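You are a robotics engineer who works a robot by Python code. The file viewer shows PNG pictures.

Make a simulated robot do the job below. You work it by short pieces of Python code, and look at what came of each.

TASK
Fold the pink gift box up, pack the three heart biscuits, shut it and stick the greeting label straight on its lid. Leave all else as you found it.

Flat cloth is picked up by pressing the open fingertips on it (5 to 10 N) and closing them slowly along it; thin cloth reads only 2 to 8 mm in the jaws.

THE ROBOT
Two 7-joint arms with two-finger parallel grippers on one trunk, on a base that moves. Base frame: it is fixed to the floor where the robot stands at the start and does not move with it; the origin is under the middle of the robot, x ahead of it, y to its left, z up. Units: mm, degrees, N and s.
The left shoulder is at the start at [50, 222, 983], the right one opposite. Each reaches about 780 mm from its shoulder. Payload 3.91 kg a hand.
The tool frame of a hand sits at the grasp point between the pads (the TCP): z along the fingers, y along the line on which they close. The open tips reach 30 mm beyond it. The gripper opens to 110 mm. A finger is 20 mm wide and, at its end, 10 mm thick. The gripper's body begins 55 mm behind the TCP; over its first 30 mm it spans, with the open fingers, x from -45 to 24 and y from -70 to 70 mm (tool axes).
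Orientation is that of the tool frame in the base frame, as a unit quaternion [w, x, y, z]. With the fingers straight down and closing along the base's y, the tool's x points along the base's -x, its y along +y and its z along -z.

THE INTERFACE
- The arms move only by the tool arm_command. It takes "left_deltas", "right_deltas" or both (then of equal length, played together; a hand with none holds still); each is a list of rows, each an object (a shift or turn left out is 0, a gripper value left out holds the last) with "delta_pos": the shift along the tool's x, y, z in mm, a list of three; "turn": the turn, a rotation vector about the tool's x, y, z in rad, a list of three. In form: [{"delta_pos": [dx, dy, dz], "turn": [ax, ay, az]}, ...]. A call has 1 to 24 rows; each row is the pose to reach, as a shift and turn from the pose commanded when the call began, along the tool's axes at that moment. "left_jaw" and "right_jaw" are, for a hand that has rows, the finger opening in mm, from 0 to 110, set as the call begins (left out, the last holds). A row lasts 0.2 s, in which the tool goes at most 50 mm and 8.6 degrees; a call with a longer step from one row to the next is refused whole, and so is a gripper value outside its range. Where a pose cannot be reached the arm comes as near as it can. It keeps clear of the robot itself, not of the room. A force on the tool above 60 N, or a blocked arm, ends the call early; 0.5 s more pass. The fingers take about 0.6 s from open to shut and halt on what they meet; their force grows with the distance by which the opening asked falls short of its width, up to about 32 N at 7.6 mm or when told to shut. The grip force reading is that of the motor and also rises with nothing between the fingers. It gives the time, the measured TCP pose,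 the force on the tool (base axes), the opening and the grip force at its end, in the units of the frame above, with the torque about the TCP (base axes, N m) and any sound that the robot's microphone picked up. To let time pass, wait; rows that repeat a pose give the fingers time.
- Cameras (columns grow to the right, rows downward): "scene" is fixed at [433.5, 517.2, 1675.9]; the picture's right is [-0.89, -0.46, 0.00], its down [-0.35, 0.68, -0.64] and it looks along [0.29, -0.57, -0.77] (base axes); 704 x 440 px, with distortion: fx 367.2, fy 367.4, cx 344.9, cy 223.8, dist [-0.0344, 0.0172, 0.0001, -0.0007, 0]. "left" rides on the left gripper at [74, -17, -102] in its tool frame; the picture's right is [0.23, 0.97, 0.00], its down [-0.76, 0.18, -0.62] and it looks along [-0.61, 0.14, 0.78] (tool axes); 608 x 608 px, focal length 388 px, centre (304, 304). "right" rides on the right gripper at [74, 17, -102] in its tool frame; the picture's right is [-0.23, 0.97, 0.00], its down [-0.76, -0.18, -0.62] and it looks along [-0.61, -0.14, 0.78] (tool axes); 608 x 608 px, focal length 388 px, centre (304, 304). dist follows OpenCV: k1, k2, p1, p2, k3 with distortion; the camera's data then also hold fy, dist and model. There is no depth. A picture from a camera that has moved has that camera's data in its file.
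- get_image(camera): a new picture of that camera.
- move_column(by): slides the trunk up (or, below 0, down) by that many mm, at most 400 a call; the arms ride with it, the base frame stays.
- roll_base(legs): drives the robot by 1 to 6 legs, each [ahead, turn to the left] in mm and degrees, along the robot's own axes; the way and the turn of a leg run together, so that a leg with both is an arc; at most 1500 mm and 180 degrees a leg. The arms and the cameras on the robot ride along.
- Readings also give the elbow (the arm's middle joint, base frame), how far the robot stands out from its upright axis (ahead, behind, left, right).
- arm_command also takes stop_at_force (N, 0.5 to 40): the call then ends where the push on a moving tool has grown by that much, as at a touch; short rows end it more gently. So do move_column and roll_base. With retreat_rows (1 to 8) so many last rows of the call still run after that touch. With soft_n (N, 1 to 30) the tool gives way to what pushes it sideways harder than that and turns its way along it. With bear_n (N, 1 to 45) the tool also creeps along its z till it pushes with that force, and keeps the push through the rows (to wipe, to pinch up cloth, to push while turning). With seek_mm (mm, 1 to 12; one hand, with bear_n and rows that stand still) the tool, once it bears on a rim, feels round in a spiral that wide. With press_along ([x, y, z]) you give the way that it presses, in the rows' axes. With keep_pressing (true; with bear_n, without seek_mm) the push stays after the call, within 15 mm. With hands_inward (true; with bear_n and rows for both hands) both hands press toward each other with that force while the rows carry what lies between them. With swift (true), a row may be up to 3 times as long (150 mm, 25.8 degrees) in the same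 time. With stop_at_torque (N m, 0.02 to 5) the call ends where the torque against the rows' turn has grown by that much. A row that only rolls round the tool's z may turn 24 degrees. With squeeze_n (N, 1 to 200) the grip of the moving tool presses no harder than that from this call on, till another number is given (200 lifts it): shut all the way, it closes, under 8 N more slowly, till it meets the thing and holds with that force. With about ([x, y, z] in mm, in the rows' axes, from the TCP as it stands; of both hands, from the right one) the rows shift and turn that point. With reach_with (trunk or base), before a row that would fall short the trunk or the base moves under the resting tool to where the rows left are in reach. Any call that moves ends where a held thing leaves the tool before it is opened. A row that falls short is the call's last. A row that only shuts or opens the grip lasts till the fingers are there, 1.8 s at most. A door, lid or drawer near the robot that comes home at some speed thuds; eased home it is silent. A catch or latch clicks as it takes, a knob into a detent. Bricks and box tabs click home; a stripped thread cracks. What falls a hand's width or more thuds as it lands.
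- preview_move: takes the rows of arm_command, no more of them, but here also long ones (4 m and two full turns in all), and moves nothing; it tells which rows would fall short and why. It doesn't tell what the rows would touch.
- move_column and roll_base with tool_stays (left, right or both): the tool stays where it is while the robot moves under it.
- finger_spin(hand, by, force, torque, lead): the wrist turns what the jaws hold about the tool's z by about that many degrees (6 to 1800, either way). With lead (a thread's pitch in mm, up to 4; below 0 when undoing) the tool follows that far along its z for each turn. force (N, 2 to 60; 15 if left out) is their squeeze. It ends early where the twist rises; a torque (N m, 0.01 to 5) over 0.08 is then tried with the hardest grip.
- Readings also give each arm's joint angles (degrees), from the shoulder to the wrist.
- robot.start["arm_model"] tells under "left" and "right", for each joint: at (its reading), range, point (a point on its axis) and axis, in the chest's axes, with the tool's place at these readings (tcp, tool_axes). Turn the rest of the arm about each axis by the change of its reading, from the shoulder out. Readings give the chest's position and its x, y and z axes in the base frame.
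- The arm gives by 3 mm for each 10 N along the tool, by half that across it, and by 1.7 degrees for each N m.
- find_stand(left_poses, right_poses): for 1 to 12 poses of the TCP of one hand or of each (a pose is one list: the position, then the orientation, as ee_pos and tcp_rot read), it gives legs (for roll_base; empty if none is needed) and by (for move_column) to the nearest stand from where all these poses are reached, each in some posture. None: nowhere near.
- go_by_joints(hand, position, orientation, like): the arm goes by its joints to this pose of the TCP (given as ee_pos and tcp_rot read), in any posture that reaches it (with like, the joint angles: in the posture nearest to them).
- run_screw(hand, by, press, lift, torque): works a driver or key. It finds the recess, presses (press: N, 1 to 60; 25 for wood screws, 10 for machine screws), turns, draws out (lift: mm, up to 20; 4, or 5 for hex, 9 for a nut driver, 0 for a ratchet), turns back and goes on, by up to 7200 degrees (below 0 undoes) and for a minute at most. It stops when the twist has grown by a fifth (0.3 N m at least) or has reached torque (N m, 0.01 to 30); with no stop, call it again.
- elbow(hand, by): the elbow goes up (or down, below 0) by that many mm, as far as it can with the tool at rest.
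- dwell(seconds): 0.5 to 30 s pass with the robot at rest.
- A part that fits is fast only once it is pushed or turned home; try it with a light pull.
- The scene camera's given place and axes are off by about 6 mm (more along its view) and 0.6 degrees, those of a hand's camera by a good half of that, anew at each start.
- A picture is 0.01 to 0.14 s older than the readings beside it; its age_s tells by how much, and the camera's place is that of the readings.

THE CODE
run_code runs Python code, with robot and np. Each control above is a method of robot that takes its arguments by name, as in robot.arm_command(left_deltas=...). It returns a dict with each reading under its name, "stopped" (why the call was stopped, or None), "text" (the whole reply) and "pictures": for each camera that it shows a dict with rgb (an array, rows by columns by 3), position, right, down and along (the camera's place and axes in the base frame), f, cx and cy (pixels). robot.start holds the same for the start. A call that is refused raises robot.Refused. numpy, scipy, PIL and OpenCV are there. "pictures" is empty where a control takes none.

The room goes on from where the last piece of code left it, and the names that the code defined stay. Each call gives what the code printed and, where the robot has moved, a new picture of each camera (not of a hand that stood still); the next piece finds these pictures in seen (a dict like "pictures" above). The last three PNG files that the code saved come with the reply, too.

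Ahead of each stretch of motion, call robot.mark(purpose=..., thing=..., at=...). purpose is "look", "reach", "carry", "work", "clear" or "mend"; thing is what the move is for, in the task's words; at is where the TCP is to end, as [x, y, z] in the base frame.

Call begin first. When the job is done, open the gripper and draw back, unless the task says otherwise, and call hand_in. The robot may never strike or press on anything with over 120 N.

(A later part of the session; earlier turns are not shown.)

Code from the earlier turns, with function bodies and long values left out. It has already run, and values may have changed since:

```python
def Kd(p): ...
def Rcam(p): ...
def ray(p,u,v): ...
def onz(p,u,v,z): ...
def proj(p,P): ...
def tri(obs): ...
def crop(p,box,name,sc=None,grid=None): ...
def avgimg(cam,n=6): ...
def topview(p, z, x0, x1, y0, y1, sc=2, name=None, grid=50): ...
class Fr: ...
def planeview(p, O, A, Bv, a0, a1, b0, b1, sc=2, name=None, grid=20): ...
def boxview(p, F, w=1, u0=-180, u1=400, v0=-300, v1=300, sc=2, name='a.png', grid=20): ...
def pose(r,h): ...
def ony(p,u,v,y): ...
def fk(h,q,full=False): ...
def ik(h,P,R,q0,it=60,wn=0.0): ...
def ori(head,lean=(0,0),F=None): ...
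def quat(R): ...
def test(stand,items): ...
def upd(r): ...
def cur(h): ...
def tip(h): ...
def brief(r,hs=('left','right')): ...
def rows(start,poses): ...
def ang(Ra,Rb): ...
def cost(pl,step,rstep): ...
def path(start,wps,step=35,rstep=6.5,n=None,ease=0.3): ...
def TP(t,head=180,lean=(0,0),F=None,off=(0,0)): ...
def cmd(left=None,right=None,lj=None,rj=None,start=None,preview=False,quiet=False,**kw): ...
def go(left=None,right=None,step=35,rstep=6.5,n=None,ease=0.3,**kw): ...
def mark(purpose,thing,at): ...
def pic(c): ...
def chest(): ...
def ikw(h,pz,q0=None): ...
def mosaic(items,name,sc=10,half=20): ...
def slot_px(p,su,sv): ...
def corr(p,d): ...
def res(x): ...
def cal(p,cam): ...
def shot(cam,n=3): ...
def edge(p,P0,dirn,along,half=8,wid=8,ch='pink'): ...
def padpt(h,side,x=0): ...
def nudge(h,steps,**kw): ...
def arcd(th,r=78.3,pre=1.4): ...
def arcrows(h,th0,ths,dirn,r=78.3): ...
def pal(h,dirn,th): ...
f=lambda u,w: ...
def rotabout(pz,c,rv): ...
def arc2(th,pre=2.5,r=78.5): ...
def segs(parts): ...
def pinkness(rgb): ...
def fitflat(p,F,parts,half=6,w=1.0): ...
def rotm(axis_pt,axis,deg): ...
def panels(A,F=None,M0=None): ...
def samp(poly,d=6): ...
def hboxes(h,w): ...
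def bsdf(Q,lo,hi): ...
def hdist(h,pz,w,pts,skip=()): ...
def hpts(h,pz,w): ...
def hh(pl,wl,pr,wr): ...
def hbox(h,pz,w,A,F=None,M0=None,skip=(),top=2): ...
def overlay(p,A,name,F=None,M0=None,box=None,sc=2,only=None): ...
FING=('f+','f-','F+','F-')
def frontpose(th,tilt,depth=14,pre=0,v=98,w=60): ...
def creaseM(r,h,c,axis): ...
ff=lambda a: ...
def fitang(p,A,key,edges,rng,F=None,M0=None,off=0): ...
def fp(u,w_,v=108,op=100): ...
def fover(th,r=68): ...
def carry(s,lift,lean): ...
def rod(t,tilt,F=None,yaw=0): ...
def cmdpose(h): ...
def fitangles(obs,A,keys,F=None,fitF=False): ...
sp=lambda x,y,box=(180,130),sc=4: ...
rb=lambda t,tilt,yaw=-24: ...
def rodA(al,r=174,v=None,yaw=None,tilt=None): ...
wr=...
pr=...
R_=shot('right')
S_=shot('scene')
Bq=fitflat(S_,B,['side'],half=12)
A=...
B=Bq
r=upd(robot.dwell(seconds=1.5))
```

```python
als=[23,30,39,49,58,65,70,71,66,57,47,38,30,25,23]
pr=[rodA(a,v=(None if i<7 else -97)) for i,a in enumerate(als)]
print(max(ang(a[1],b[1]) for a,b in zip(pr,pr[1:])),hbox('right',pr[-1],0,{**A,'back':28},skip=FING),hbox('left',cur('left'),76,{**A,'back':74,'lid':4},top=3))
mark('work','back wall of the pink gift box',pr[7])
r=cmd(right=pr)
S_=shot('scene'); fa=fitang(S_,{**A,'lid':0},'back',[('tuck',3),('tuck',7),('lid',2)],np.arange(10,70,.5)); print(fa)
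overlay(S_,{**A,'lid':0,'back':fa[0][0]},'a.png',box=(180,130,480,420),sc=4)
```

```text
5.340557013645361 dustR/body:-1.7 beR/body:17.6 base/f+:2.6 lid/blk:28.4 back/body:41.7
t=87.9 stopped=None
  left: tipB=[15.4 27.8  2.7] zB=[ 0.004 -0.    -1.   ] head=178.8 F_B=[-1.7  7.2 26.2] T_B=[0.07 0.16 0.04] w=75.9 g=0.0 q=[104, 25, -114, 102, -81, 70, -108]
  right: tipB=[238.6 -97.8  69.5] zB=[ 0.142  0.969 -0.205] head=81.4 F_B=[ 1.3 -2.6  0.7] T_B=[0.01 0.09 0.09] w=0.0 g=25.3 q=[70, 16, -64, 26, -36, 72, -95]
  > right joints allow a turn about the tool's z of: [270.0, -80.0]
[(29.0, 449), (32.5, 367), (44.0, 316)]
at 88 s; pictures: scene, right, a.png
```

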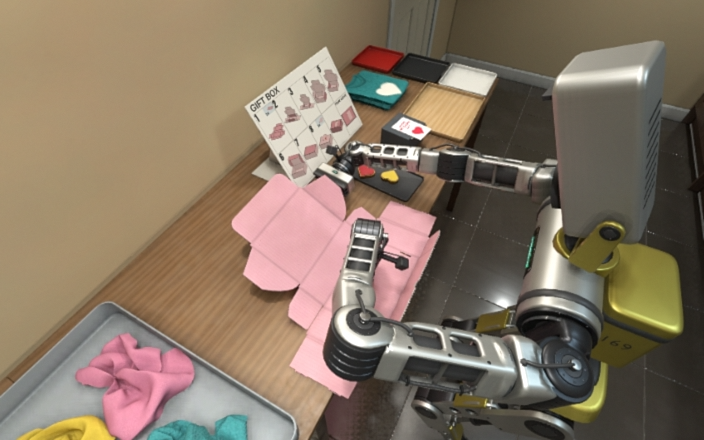

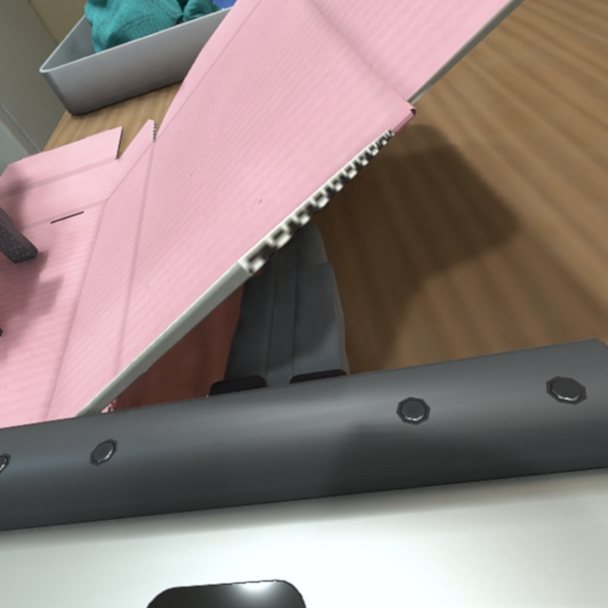

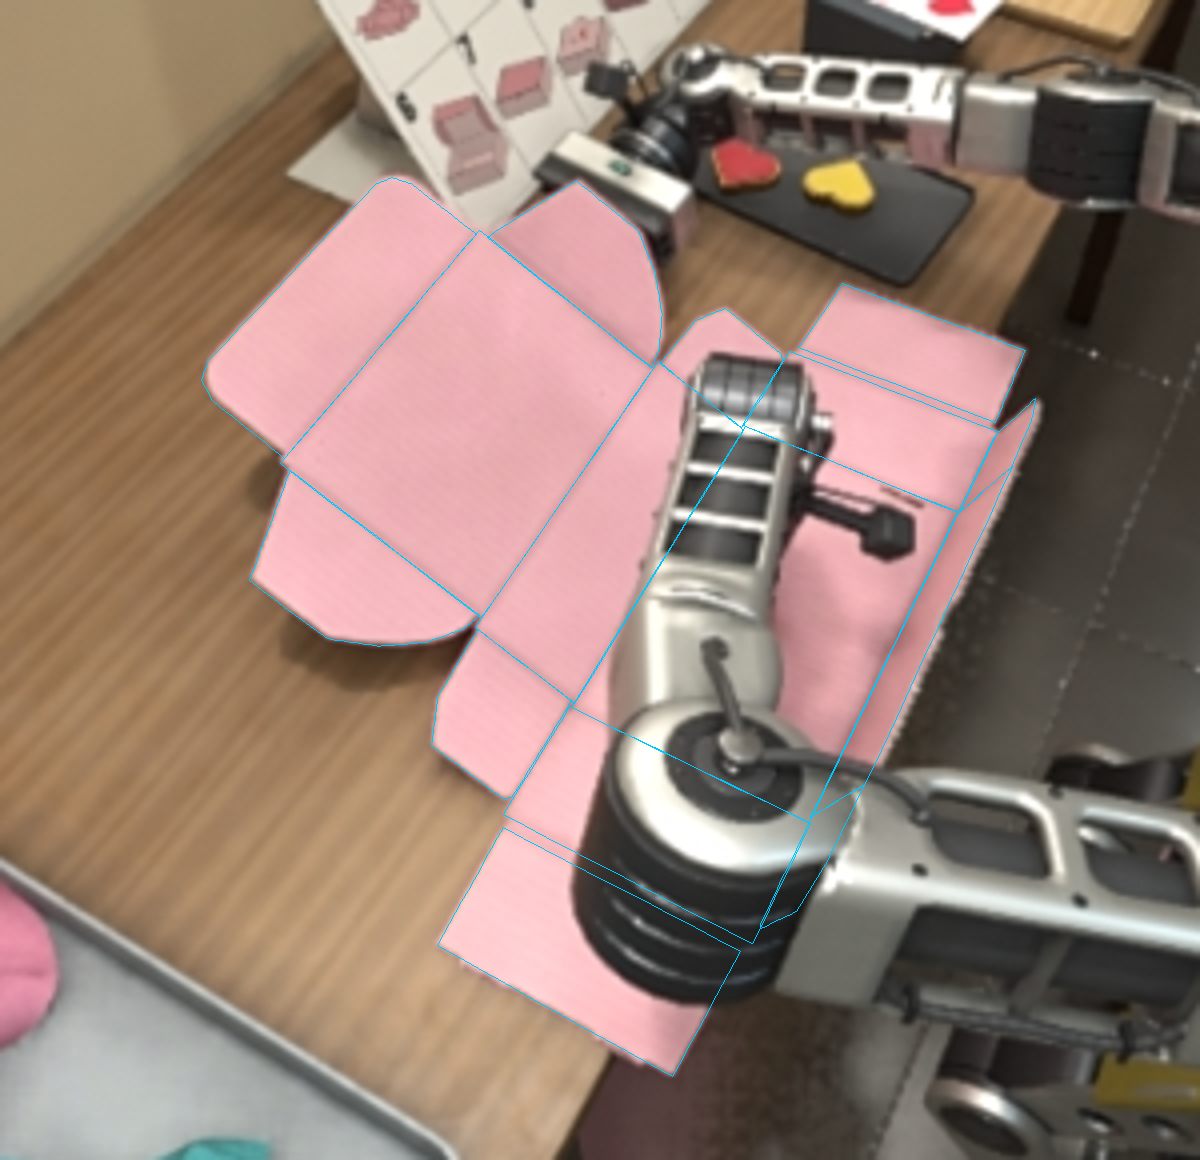

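```python
wl=[TP((16,45,20),180),TP((18,140,32),180),TP((20,240,20),180),TP((20,256,6),180)]
pl=path(cur('left'),wl,n=8,ease=0.3)+[TP((20,256,-3),180)]
p,R=cur('right'); pr=[(p+B.D(0,-3,0),R)]*len(pl)
mark('reach','pink gift box (hold its side flap down)',TP((20,256,1)))
r=cmd(left=pl,right=pr,lj=44,start={'left':cmdpose('left')})
mark('work','pink gift box (hold its side flap down)',TP((20,256,1)))
r=cmd(left=[cur('left')]*3,bear_n=35,keep_pressing=True)
S_=shot('scene'); Bq=fitflat(S_,B,['side'],half=12); print(B.inv(Bq.o),Bq.a-B.a)
A={**A,'back':29,'lid':0}; overlay(S_,A,'a.png',box=(180,130,480,420),sc=4)
qr=None
for al in (30,60,90,110,130,145,155,160):
    pz=rodA(al); qr,e,_=ikw('right',pz,qr); A2={**A,'back':al+1,'lid':5}
    print(al,hbox('right',pz,0,A2,skip=FING),'|',hbox('left',cur('left'),44,A2,skip=('f+','f-'),top=2),qr.round(),round(e,1))
```

```text
t=89.9 stopped=None
  left: tipB=[ 17.2 259.2   1.5] zB=[-0.004  0.004 -1.   ] head=179.9 F_B=[-4.2  1.5 15.3] T_B=[-0.09  0.04 -0.05] w=43.3 g=0.1 q=[108, 61, -120, 106, -86, 74, -139]
  right: tipB=[242.  -99.9  69.2] zB=[ 0.146  0.968 -0.205] head=81.3 F_B=[-0.1  0.5  0.1] T_B=[-0.01  0.02  0.01] w=0.0 g=25.3 q=[70, 16, -63, 26, -36, 72, -96]
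  > left joints allow a turn about the tool's z of: [30.0, -310.0]
  > right joints allow a turn about the tool's z of: [270.0, -80.0]
t=90.7 stopped=None
  left: tipB=[ 17.2 259.1   1.3] zB=[ 0.004  0.002 -1.   ] head=179.8 F_B=[-5.8  3.6 34.5] T_B=[-0.05  0.16  0.04] w=43.3 g=0.0 q=[108, 62, -120, 106, -86, 74, -139]
  right: tipB=[ 238.9 -100.5   69.8] zB=[ 0.142  0.969 -0.203] head=81.9 F_B=[ 0.7 -0.8  0. ] T_B=[-0.01  0.01 -0.02] w=0.0 g=25.0 q=[70, 16, -63, 26, -36, 72, -96]
  > left joints allow a turn about the tool's z of: [30.0, -310.0]
n 14 res 0.11 [596.1  47.5 851.7] -0.51
[-1.02411031  1.24308469  0.        ] 0.09361061261731385
30 dustR/body:5.0 beR/body:29.7 | inL/F-:31.2 sideL/F-:36.5 [ 71.  17. -64.  28. -37.  75. -94.] 0.0
60 dustR/body:8.6 lid/body:61.7 | inL/F-:31.2 sideL/F-:36.5 [ 75.  24. -68.  44. -32.  82. -88.] 0.0
90 dustR/body:21.6 lid/body:67.9 | dustL/body:12.0 beL/body:27.1 [ 71.  38. -67.  73. -29.  76. -81.] 0.0
110 dustR/body:24.8 lid/body:68.7 | dustL/body:7.5 beL/body:25.3 [ 68.  48. -67.  94. -33.  65. -75.] 0.0
130 dustR/body:29.3 beR/body:62.7 | dustL/body:13.9 beL/F-:29.6 [ 63.  56. -68. 109. -39.  57. -72.] 0.0
145 dustR/body:31.9 feR/body:32.5 | beL/F-:26.5 inL/F-:31.2 [ 58.  61. -69. 119. -48.  48. -67.] 0.0
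155 feR/body:11.2 dustR/body:37.5 | beL/F-:27.2 inL/F-:31.2 [ 55.  63. -70. 124. -55.  43. -63.] 0.0
160 feR/body:0.6 beR/body:40.3 | beL/F-:28.8 inL/F-:31.2 [ 52.  64. -69. 125. -60.  42. -61.] 0.0
at 91 s; pictures: scene, left, a.png
```

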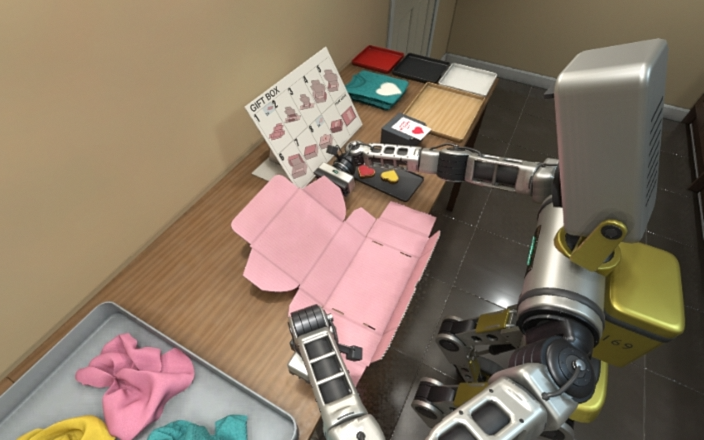

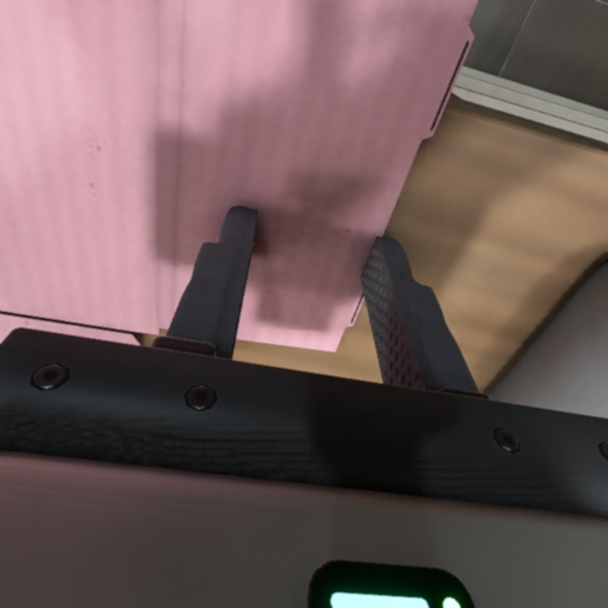

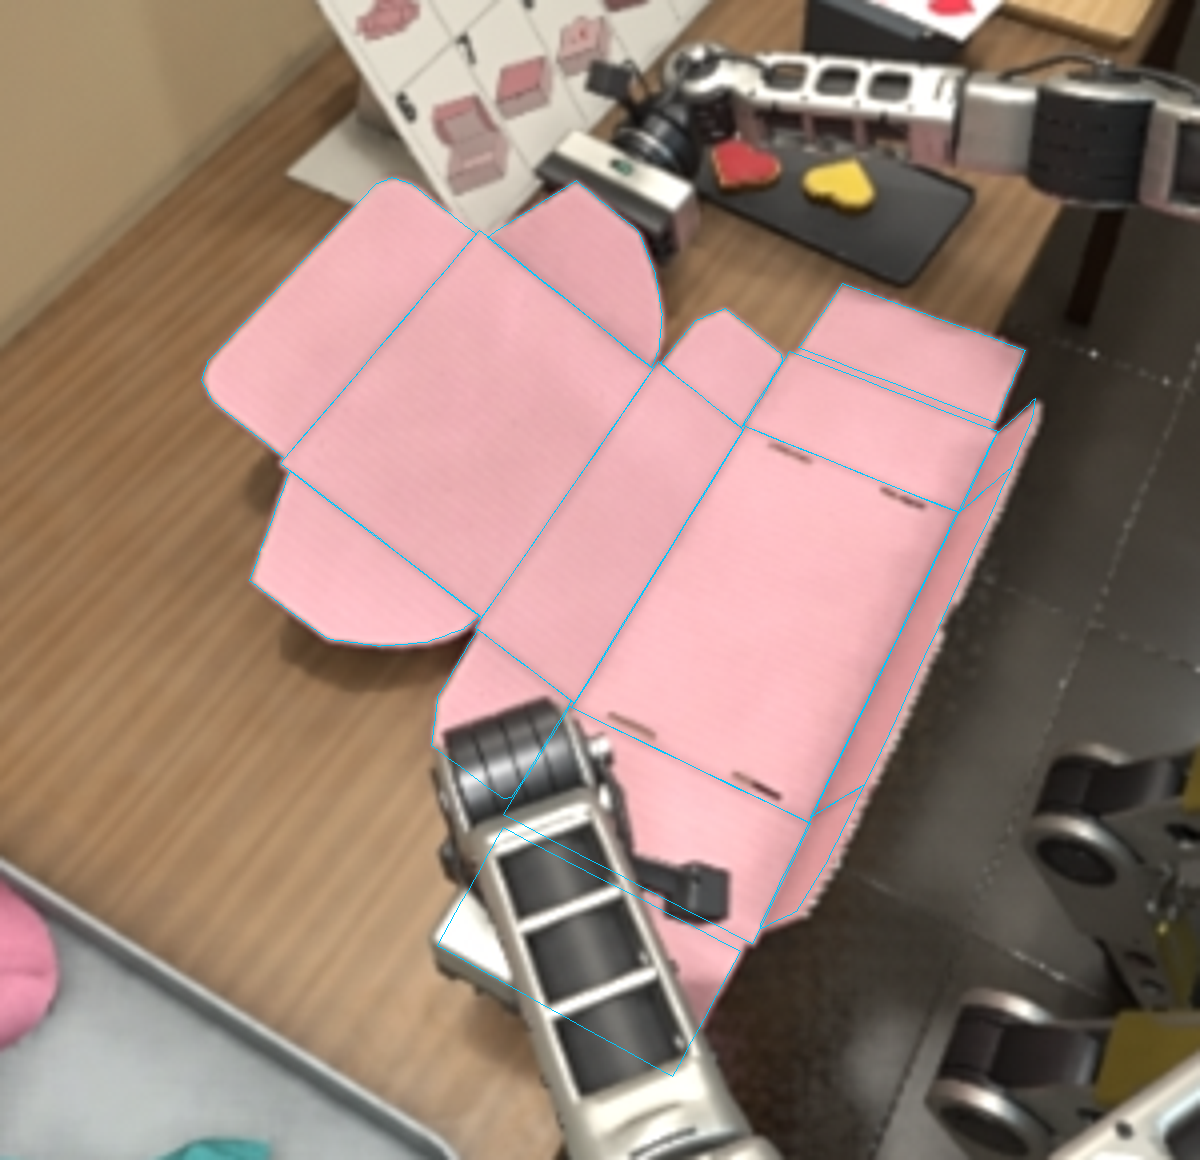

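```python
def rodB(al): return rodA(al,v=np.interp(al,[23,50,90],[-100,-97,-94]),tilt=np.interp(al,[18,90,130,163],[12,10,20,33]))
mark('work','back wall of the pink gift box',rodB(163))
r=cmd(right=[rodB(a) for a in (27,34,44,55,67,79,90,97)])
S_=shot('scene',2); overlay(S_,{**A,'back':98,'lid':4},'a.png',box=(180,100,480,420),sc=3)
```

```text
t=92.7 stopped=None
  left: tipB=[ 17.3 259.1   1.2] zB=[ 0.004  0.002 -1.   ] head=179.8 F_B=[-8.3  4.5 37.3] T_B=[-0.03  0.23 -0.03] w=43.3 g=0.0 q=[107, 61, -120, 106, -86, 74, -139]
  right: tipB=[ 58.6 -92.4 171.7] zB=[-0.252  0.946 -0.205] head=105.0 F_B=[ 1.2 -0.2 -0.3] T_B=[ 0.01 -0.01 -0.05] w=0.0 g=25.1 q=[68, 41, -64, 81, -34, 72, -77]
  > right joints allow a turn about the tool's z of: [290.0, -110.0]
at 93 s; pictures: scene, right, a.png
```

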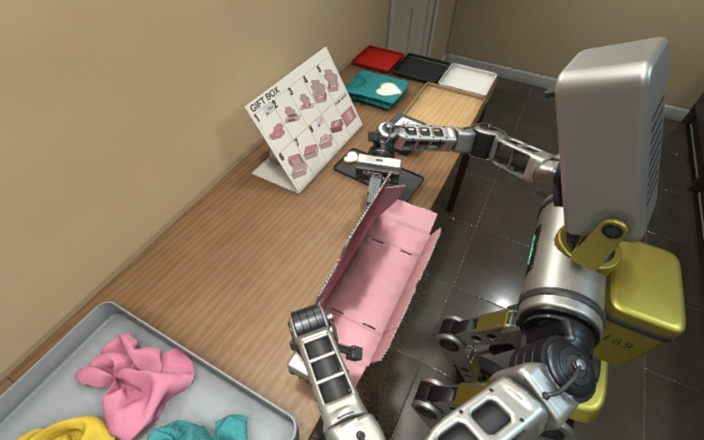

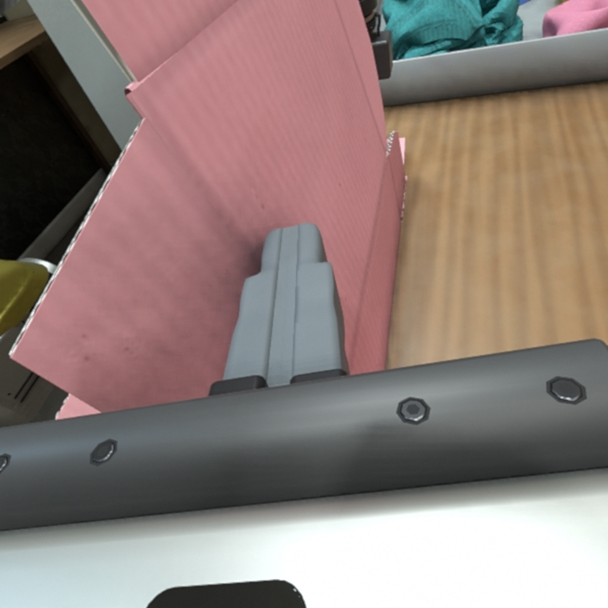

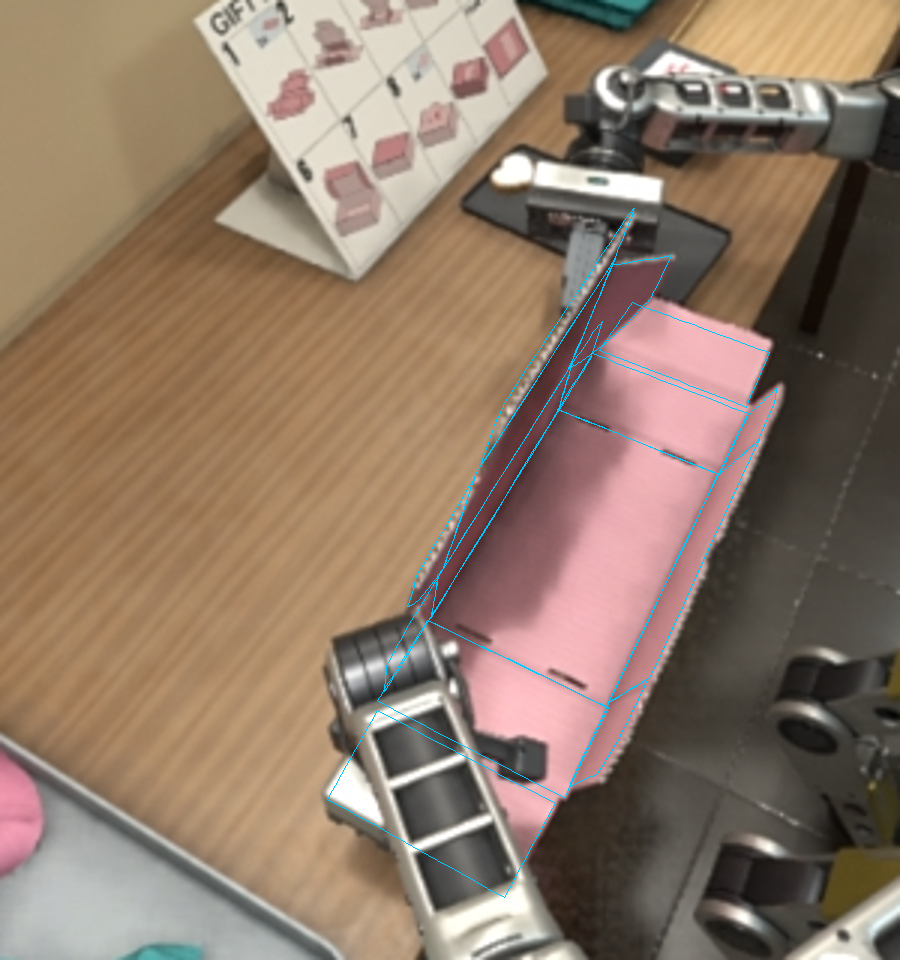

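```python
als=(104,114,125,136,146,154,160,163,164,160,150,137,123,109,95,82,72,66)
pr=[rodB(a) for a in als]; print(max(np.linalg.norm(a[0]-b[0]) for a,b in zip(pr,pr[1:])),max(ang(a[1],b[1]) for a,b in zip(pr,pr[1:])))
r=cmd(right=pr)
S_=shot('scene',3); Bq=fitflat(S_,B,['side'],half=12); print(B.inv(Bq.o),Bq.a-B.a)
fa=fitang(S_,{**A,'lid':0},'back',[('tuck',3),('tuck',7),('dustL',5)],np.arange(50,100,.5),F=Bq); print(fa)
ff_=fitang(S_,{**A,'lid':0},'front',[('front',2)],np.arange(30,100,.5),F=Bq); print(ff_)
overlay(S_,{**A,'back':fa[0][0],'front':ff_[0][0]},'a.png',F=Bq,box=(180,100,480,420),sc=4)
```

```text
42.6920349214022 6.1835741149107655
t=97.1 stopped=None
  left: tipB=[ 19.  258.1   1.8] zB=[ 0.004  0.004 -1.   ] head=179.6 F_B=[-7.7  4.6 34.8] T_B=[-0.06  0.15 -0.2 ] w=43.3 g=0.0 q=[108, 61, -120, 106, -86, 74, -140]
  right: tipB=[150.7 -96.3 156.9] zB=[-0.188  0.965 -0.185] head=101.7 F_B=[0.2 0.1 0.6] T_B=[0.02 0.04 0.01] w=0.0 g=25.1 q=[73, 26, -65, 49, -34, 82, -85]
  > right joints allow a turn about the tool's z of: [280.0, -90.0]
n 14 res 0.16 [593.9  47.  851.7] -1.03
[-3.22063409  0.66381949  0.        ] -0.4292488119234661
[(74.5, 443), (76.5, 426), (95.5, 198)]
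[(51.5, 520), (86.5, 104), (80.0, 50)]
at 97 s; pictures: scene, right, a.png
```

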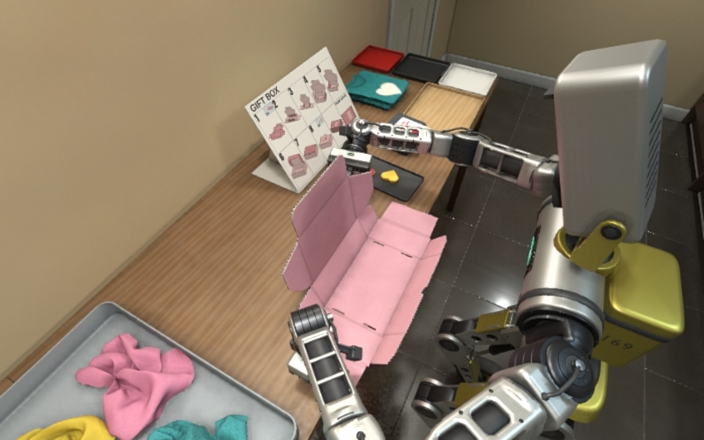

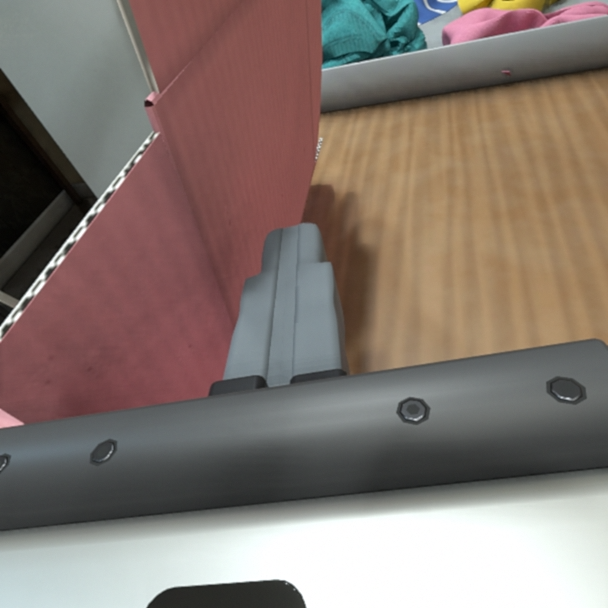

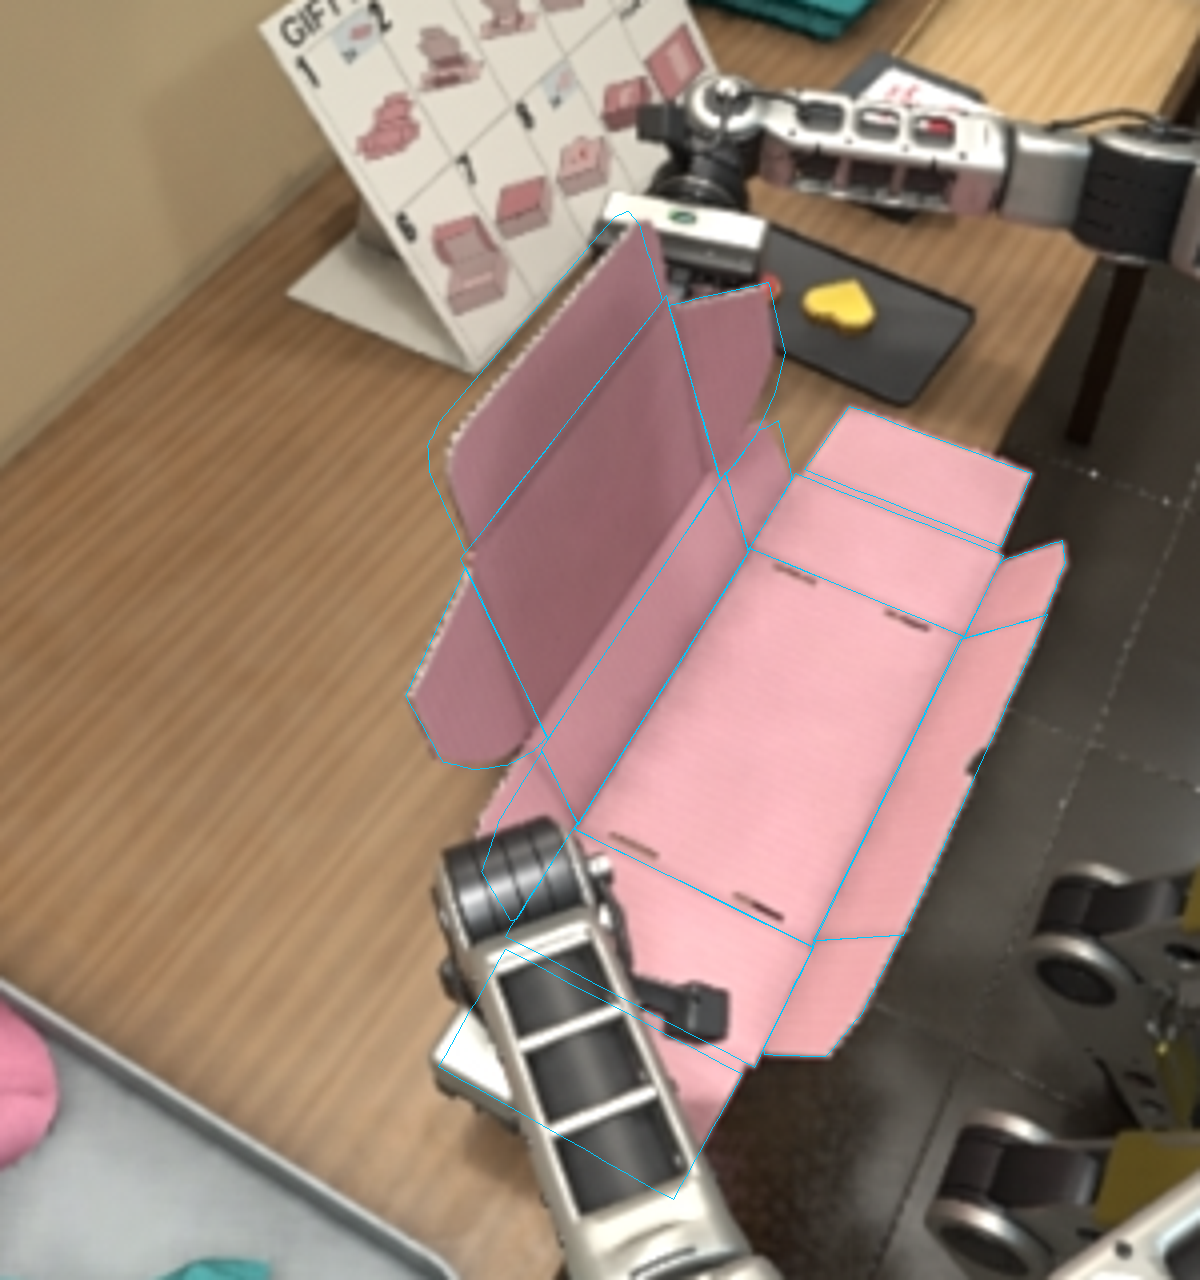

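```python
B=Bq; R_=shot('right'); sq=lambda x,y: sp(x,y,(180,100))
A,_=fitangles([(S_,'dustR',5,sq(769,285)),(S_,'dustL',5,sq(410,693)),(S_,'lid',2,sq(471,556)),(S_,'lid',1,sq(668,301)),(S_,'beR',3,sq(773,419)),(S_,'beL',4,sq(484,815)),(S_,'lid',3,sq(536,742)),(R_,'lid',1,(148,103)),(R_,'beL',4,(318,142))],{**A,'front':51.5,'back':70,'lid':7},['back','lid','dustR'])
A['tuck']=2
overlay(S_,A,'a.png',box=(180,100,480,420),sc=4)
def earpt(fb,s,beta,phi,a=58,h=18,off=12):
    """point beside an ear; fb=+1 back, -1 front; s=+1 left, -1 right"""
    f=np.radians(phi); b=np.radians(beta); e=np.array([fb*np.sin(f),0,np.cos(f)]); n=np.array([-fb*np.cos(f),0,np.sin(f)]); o=np.array([0,s,0.])
    return np.array([fb*79.5,s*120,0])+h*e+a*(np.cos(b)*o+np.sin(b)*n)-off*(-np.sin(b)*o+np.cos(b)*n)
PLh=TP((16,76,1),180)
def bearR(beta,h=16,off=12):
    lu=np.interp(beta,[0,60,160],[0,-6,-28]); lv=np.interp(beta,[0,60,160],[-48,-42,-20])
    return TP(earpt(1,-1,beta,16,56,h,off),90,(lu,lv))
qr=None
for be in (0,20,45,70,95,120,140,160):
    pz=bearR(be); qr,e,_=ikw('right',pz,qr); A2={**A,'back':74,'beR':be}
    print(be,B.inv(pz[0]+30*pz[1][:,2]).round(),hbox('right',pz,0,A2,skip=FING),'|',hbox('right',pz,0,A2,top=2),hh(PLh,60,pz,0),qr.round(),round(e,1))
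print(hbox('left',PLh,60,{**A,'back':80},skip=FING,top=3))
```

```text
{'back': np.float64(67.8), 'lid': np.float64(11.7), 'dustR': np.float64(26.3)} [] res [-0.   0.1 -0.3  1.3 -0.7  1.5  1.3 -0.8 -0.8  0.2  0.9  0.8 -0.1 -1.5
 -0.   5.5 -4.6 -2.9]
0 [  95. -176.   12.] dustR/cam:28.0 inR/body:35.5 | beR/f-:-3.1 sideR/f-:6.5 (np.float64(189.1), 'body') [ 68.  50. -76.  85. -60.  62. -68.] 0.0
20 [  76. -177.   18.] dustR/cam:18.1 inR/body:42.0 | beR/f-:-0.7 sideR/f-:10.1 (np.float64(186.2), 'body') [ 67.  54. -75.  93. -65.  59. -63.] 0.0
45 [  54. -168.   24.] dustR/cam:3.7 beR/body:46.9 | beR/f-:0.2 dustR/cam:3.7 (np.float64(175.7), 'body') [ 67.  57. -75. 103. -72.  56. -54.] 0.0
70 [  37. -150.   29.] dustR/cam:22.8 beR/body:51.8 | beR/f-:1.4 sideR/f-:21.1 (np.float64(157.2), 'body') [ 68.  57. -76. 112. -83.  54. -42.] 0.0
95 [  29. -127.   31.] dustR/body:1.7 lid/body:54.8 | dustR/body:1.7 beR/f+:3.9 (np.float64(121.2), 'body') [ 71.  54. -78. 119. -99.  55. -26.] 0.0
120 [  32. -102.   30.] dustR/body:8.2 lid/body:39.2 | beR/f+:2.4 dustR/body:8.2 (np.float64(81.6), 'body') [  74.   47.  -82.  121. -113.   60.  -13.] 0.0
140 [ 40. -85.  28.] dustR/body:7.0 lid/body:34.3 | beR/f+:3.1 dustR/body:7.0 (np.float64(51.1), 'body') [  78.   41.  -87.  121. -121.   63.   -5.] 0.0
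160 [ 55. -71.  24.] dustR/body:4.5 lid/body:26.3 | beR/f+:4.1 dustR/body:4.5 (np.float64(23.1), 'body') [  83.   35.  -94.  119. -127.   65.    2.] 0.0
lid/blk:8.2 dustL/blk:13.7 tuck/wrist:27.3
at 97 s; pictures: a.png
```

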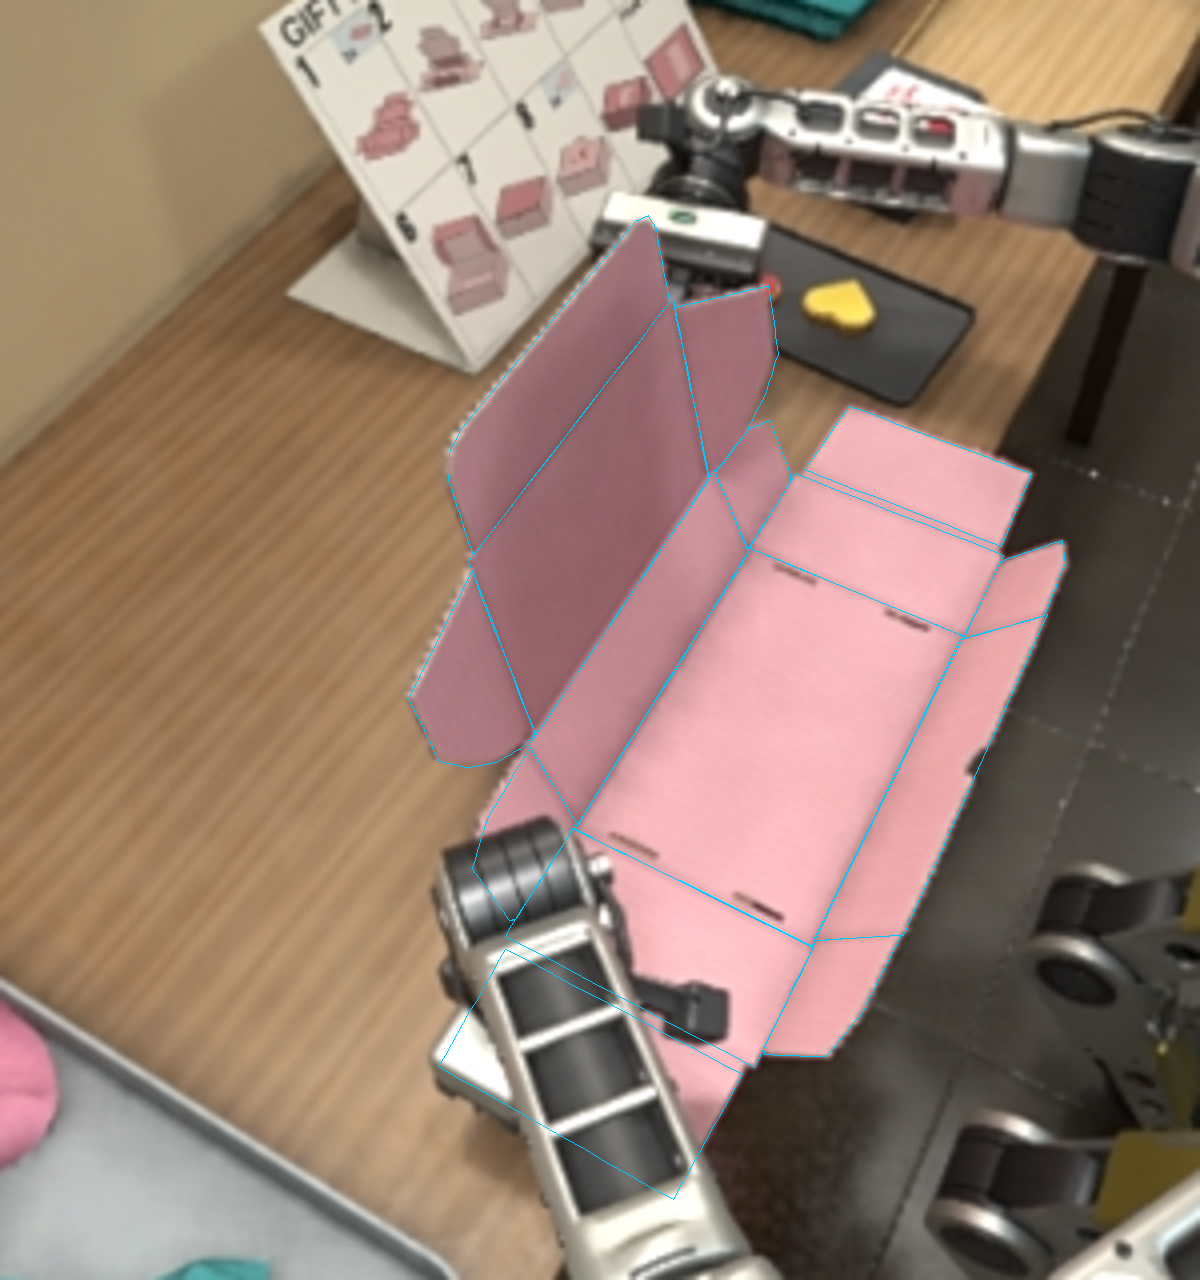

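```python
PLh=TP((17,78,1),180,(-5,0))
def bearR(beta,h=16,off=12):
    lu=np.interp(beta,[0,40,100,165],[0,-8,-27,-38]); lv=np.interp(beta,[0,45,100,165],[-50,-50,-38,-22])
    return TP(earpt(1,-1,beta,17,56,h,off),90,(lu,lv))
qr=None
for be in (0,20,45,70,95,120,140,163):
    pz=bearR(be); qr,e,_=ikw('right',pz,qr); A2={**A,'back':76,'beR':be}
    print(be,hbox('right',pz,0,A2,skip=FING),hh(PLh,60,pz,0),qr.round(),round(e,1))
E0=TP((117,-178,14),90,(0,-50))
wr=[TP((158,-150,125),97,(3,-72)),TP((140,-183,55),92,(1,-58)),E0]
wl=[TP((17,240,22),180),TP((15,160,32),180,(-2,0)),TP((17,90,20),180,(-4,0)),TP((17,78,6),180,(-5,0))]
pr=path(cur('right'),wr,n=10); pl=path(cur('left'),wl,n=9)+[TP((17,78,-3),180,(-5,0))]
print([hbox('right',b,0,A,top=1) for b in pr]); print([hbox('left',a,60,A,skip=FING,top=1) for a in pl])
print(max(ang(a[1],b[1]) for a,b in zip([cur('right')]+pr,pr)))
```

```text
0 inR/body:32.0 dustR/cam:35.9 (np.float64(193.5), 'body') [ 67.  50. -75.  84. -58.  61. -70.] 0.0
20 dustR/cam:28.7 inR/body:33.4 (np.float64(189.9), 'body') [ 64.  55. -73.  94. -62.  56. -67.] 0.0
45 dustR/cam:22.8 inR/body:33.5 (np.float64(178.6), 'body') [ 61.  60. -71. 105. -69.  48. -61.] 0.0
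70 dustR/body:33.1 inR/body:36.6 (np.float64(159.3), 'body') [ 63.  62. -74. 118. -90.  42. -42.] 0.0
95 dustR/body:16.3 sideR/body:35.2 (np.float64(132.8), 'body') [  61.   58.  -74.  126. -116.   46.  -20.] 0.0
120 dustR/body:21.5 sideR/body:34.7 (np.float64(92.6), 'body') [  61.   50.  -74.  129. -132.   57.   -9.] 0.0
140 dustR/body:18.1 sideR/body:32.4 (np.float64(60.8), 'body') [  67.   44.  -81.  127. -139.   63.   -1.] 0.0
163 dustR/body:11.4 sideR/body:27.1 (np.float64(27.9), 'body') [  80.   37.  -96.  123. -144.   64.   10.] 0.0
['lid/f-:19.8', 'lid/f-:24.6', 'dustR/f-:33.7', 'dustR/f-:41.6', 'beR/f-:44.7', 'beR/f-:33.7', 'beR/f-:25.0', 'beR/F-:19.8', 'beR/F-:8.7', 'beR/F-:4.3']
['dustL/body:54.6', 'dustL/blk:47.7', 'dustL/blk:41.9', 'dustL/blk:44.1', 'dustL/blk:45.6', 'lid/blk:46.0', 'lid/blk:45.9', 'dustL/blk:45.7', 'lid/blk:45.4', 'lid/blk:43.8']
4.441028123522396
at 97 s; pictures: none, as the robot has not moved
```

```python
mark('reach','right back ear of the pink gift box',E0)
r=cmd(left=pl,right=pr,lj=60,start={'left':cmdpose('left')},quiet=True)
mark('work','pink gift box (hold its base down)',PLh)
r=cmd(left=[cur('left')]*3,bear_n=35,keep_pressing=True)
pr=[TP((105,-177,13),90,(0,-50))]+[bearR(b) for b in (0,14,30,46,62,78,94,110,126,141,154,163,164,152,133,113,94,76,66)]
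print(max(ang(a[1],b[1]) for a,b in zip(pr,pr[1:])))
mark('work','right back ear of the pink gift box',bearR(163))
r=cmd(right=pr)
S_=shot('scene'); R_=shot('right'); overlay(S_,{**A,'beR':80},'a.png',box=(240,130,480,400),sc=4); overlay(R_,{**A,'beR':80},'b.png',sc=2)
```

```text
t=100.4 stopped=None
  left: tipB=[13.7 81.2  1.9] zB=[ 0.076  0.005 -0.997] head=-179.4 F_B=[-4.8  5.9 33.1] T_B=[0.23 0.42 0.  ] w=59.4 g=0.0 q=[105, 36, -116, 111, -89, 69, -107]
  right: tipB=[ 112.7 -176.8   16.7] zB=[ 0.001  0.766 -0.643] head=90.0 F_B=[-1.  -0.3 -0.3] T_B=[-0.    0.02  0.  ] w=0.0 g=25.3 q=[70, 48, -78, 79, -55, 62, -73]
  > left joints allow a turn about the tool's z of: [60.0, -280.0]
6.732640707620584
t=104.9 stopped=None
  left: tipB=[13.9 81.   1.9] zB=[ 0.076  0.003 -0.997] head=-179.4 F_B=[-4.4  5.9 34.5] T_B=[ 0.21  0.44 -0.01] w=59.4 g=0.1 q=[105, 36, -116, 111, -89, 69, -107]
  right: tipB=[  43.6 -153.8   30.3] zB=[ 0.251  0.703 -0.666] head=98.4 F_B=[-1.1 -1.   0.3] T_B=[-0.01  0.01  0.02] w=0.0 g=25.4 q=[73, 63, -86, 116, -82, 37, -46]
  > right joints allow a turn about the tool's z of: [220.0, -120.0]
at 105 s; pictures: scene, right, left, a.png, b.png
```

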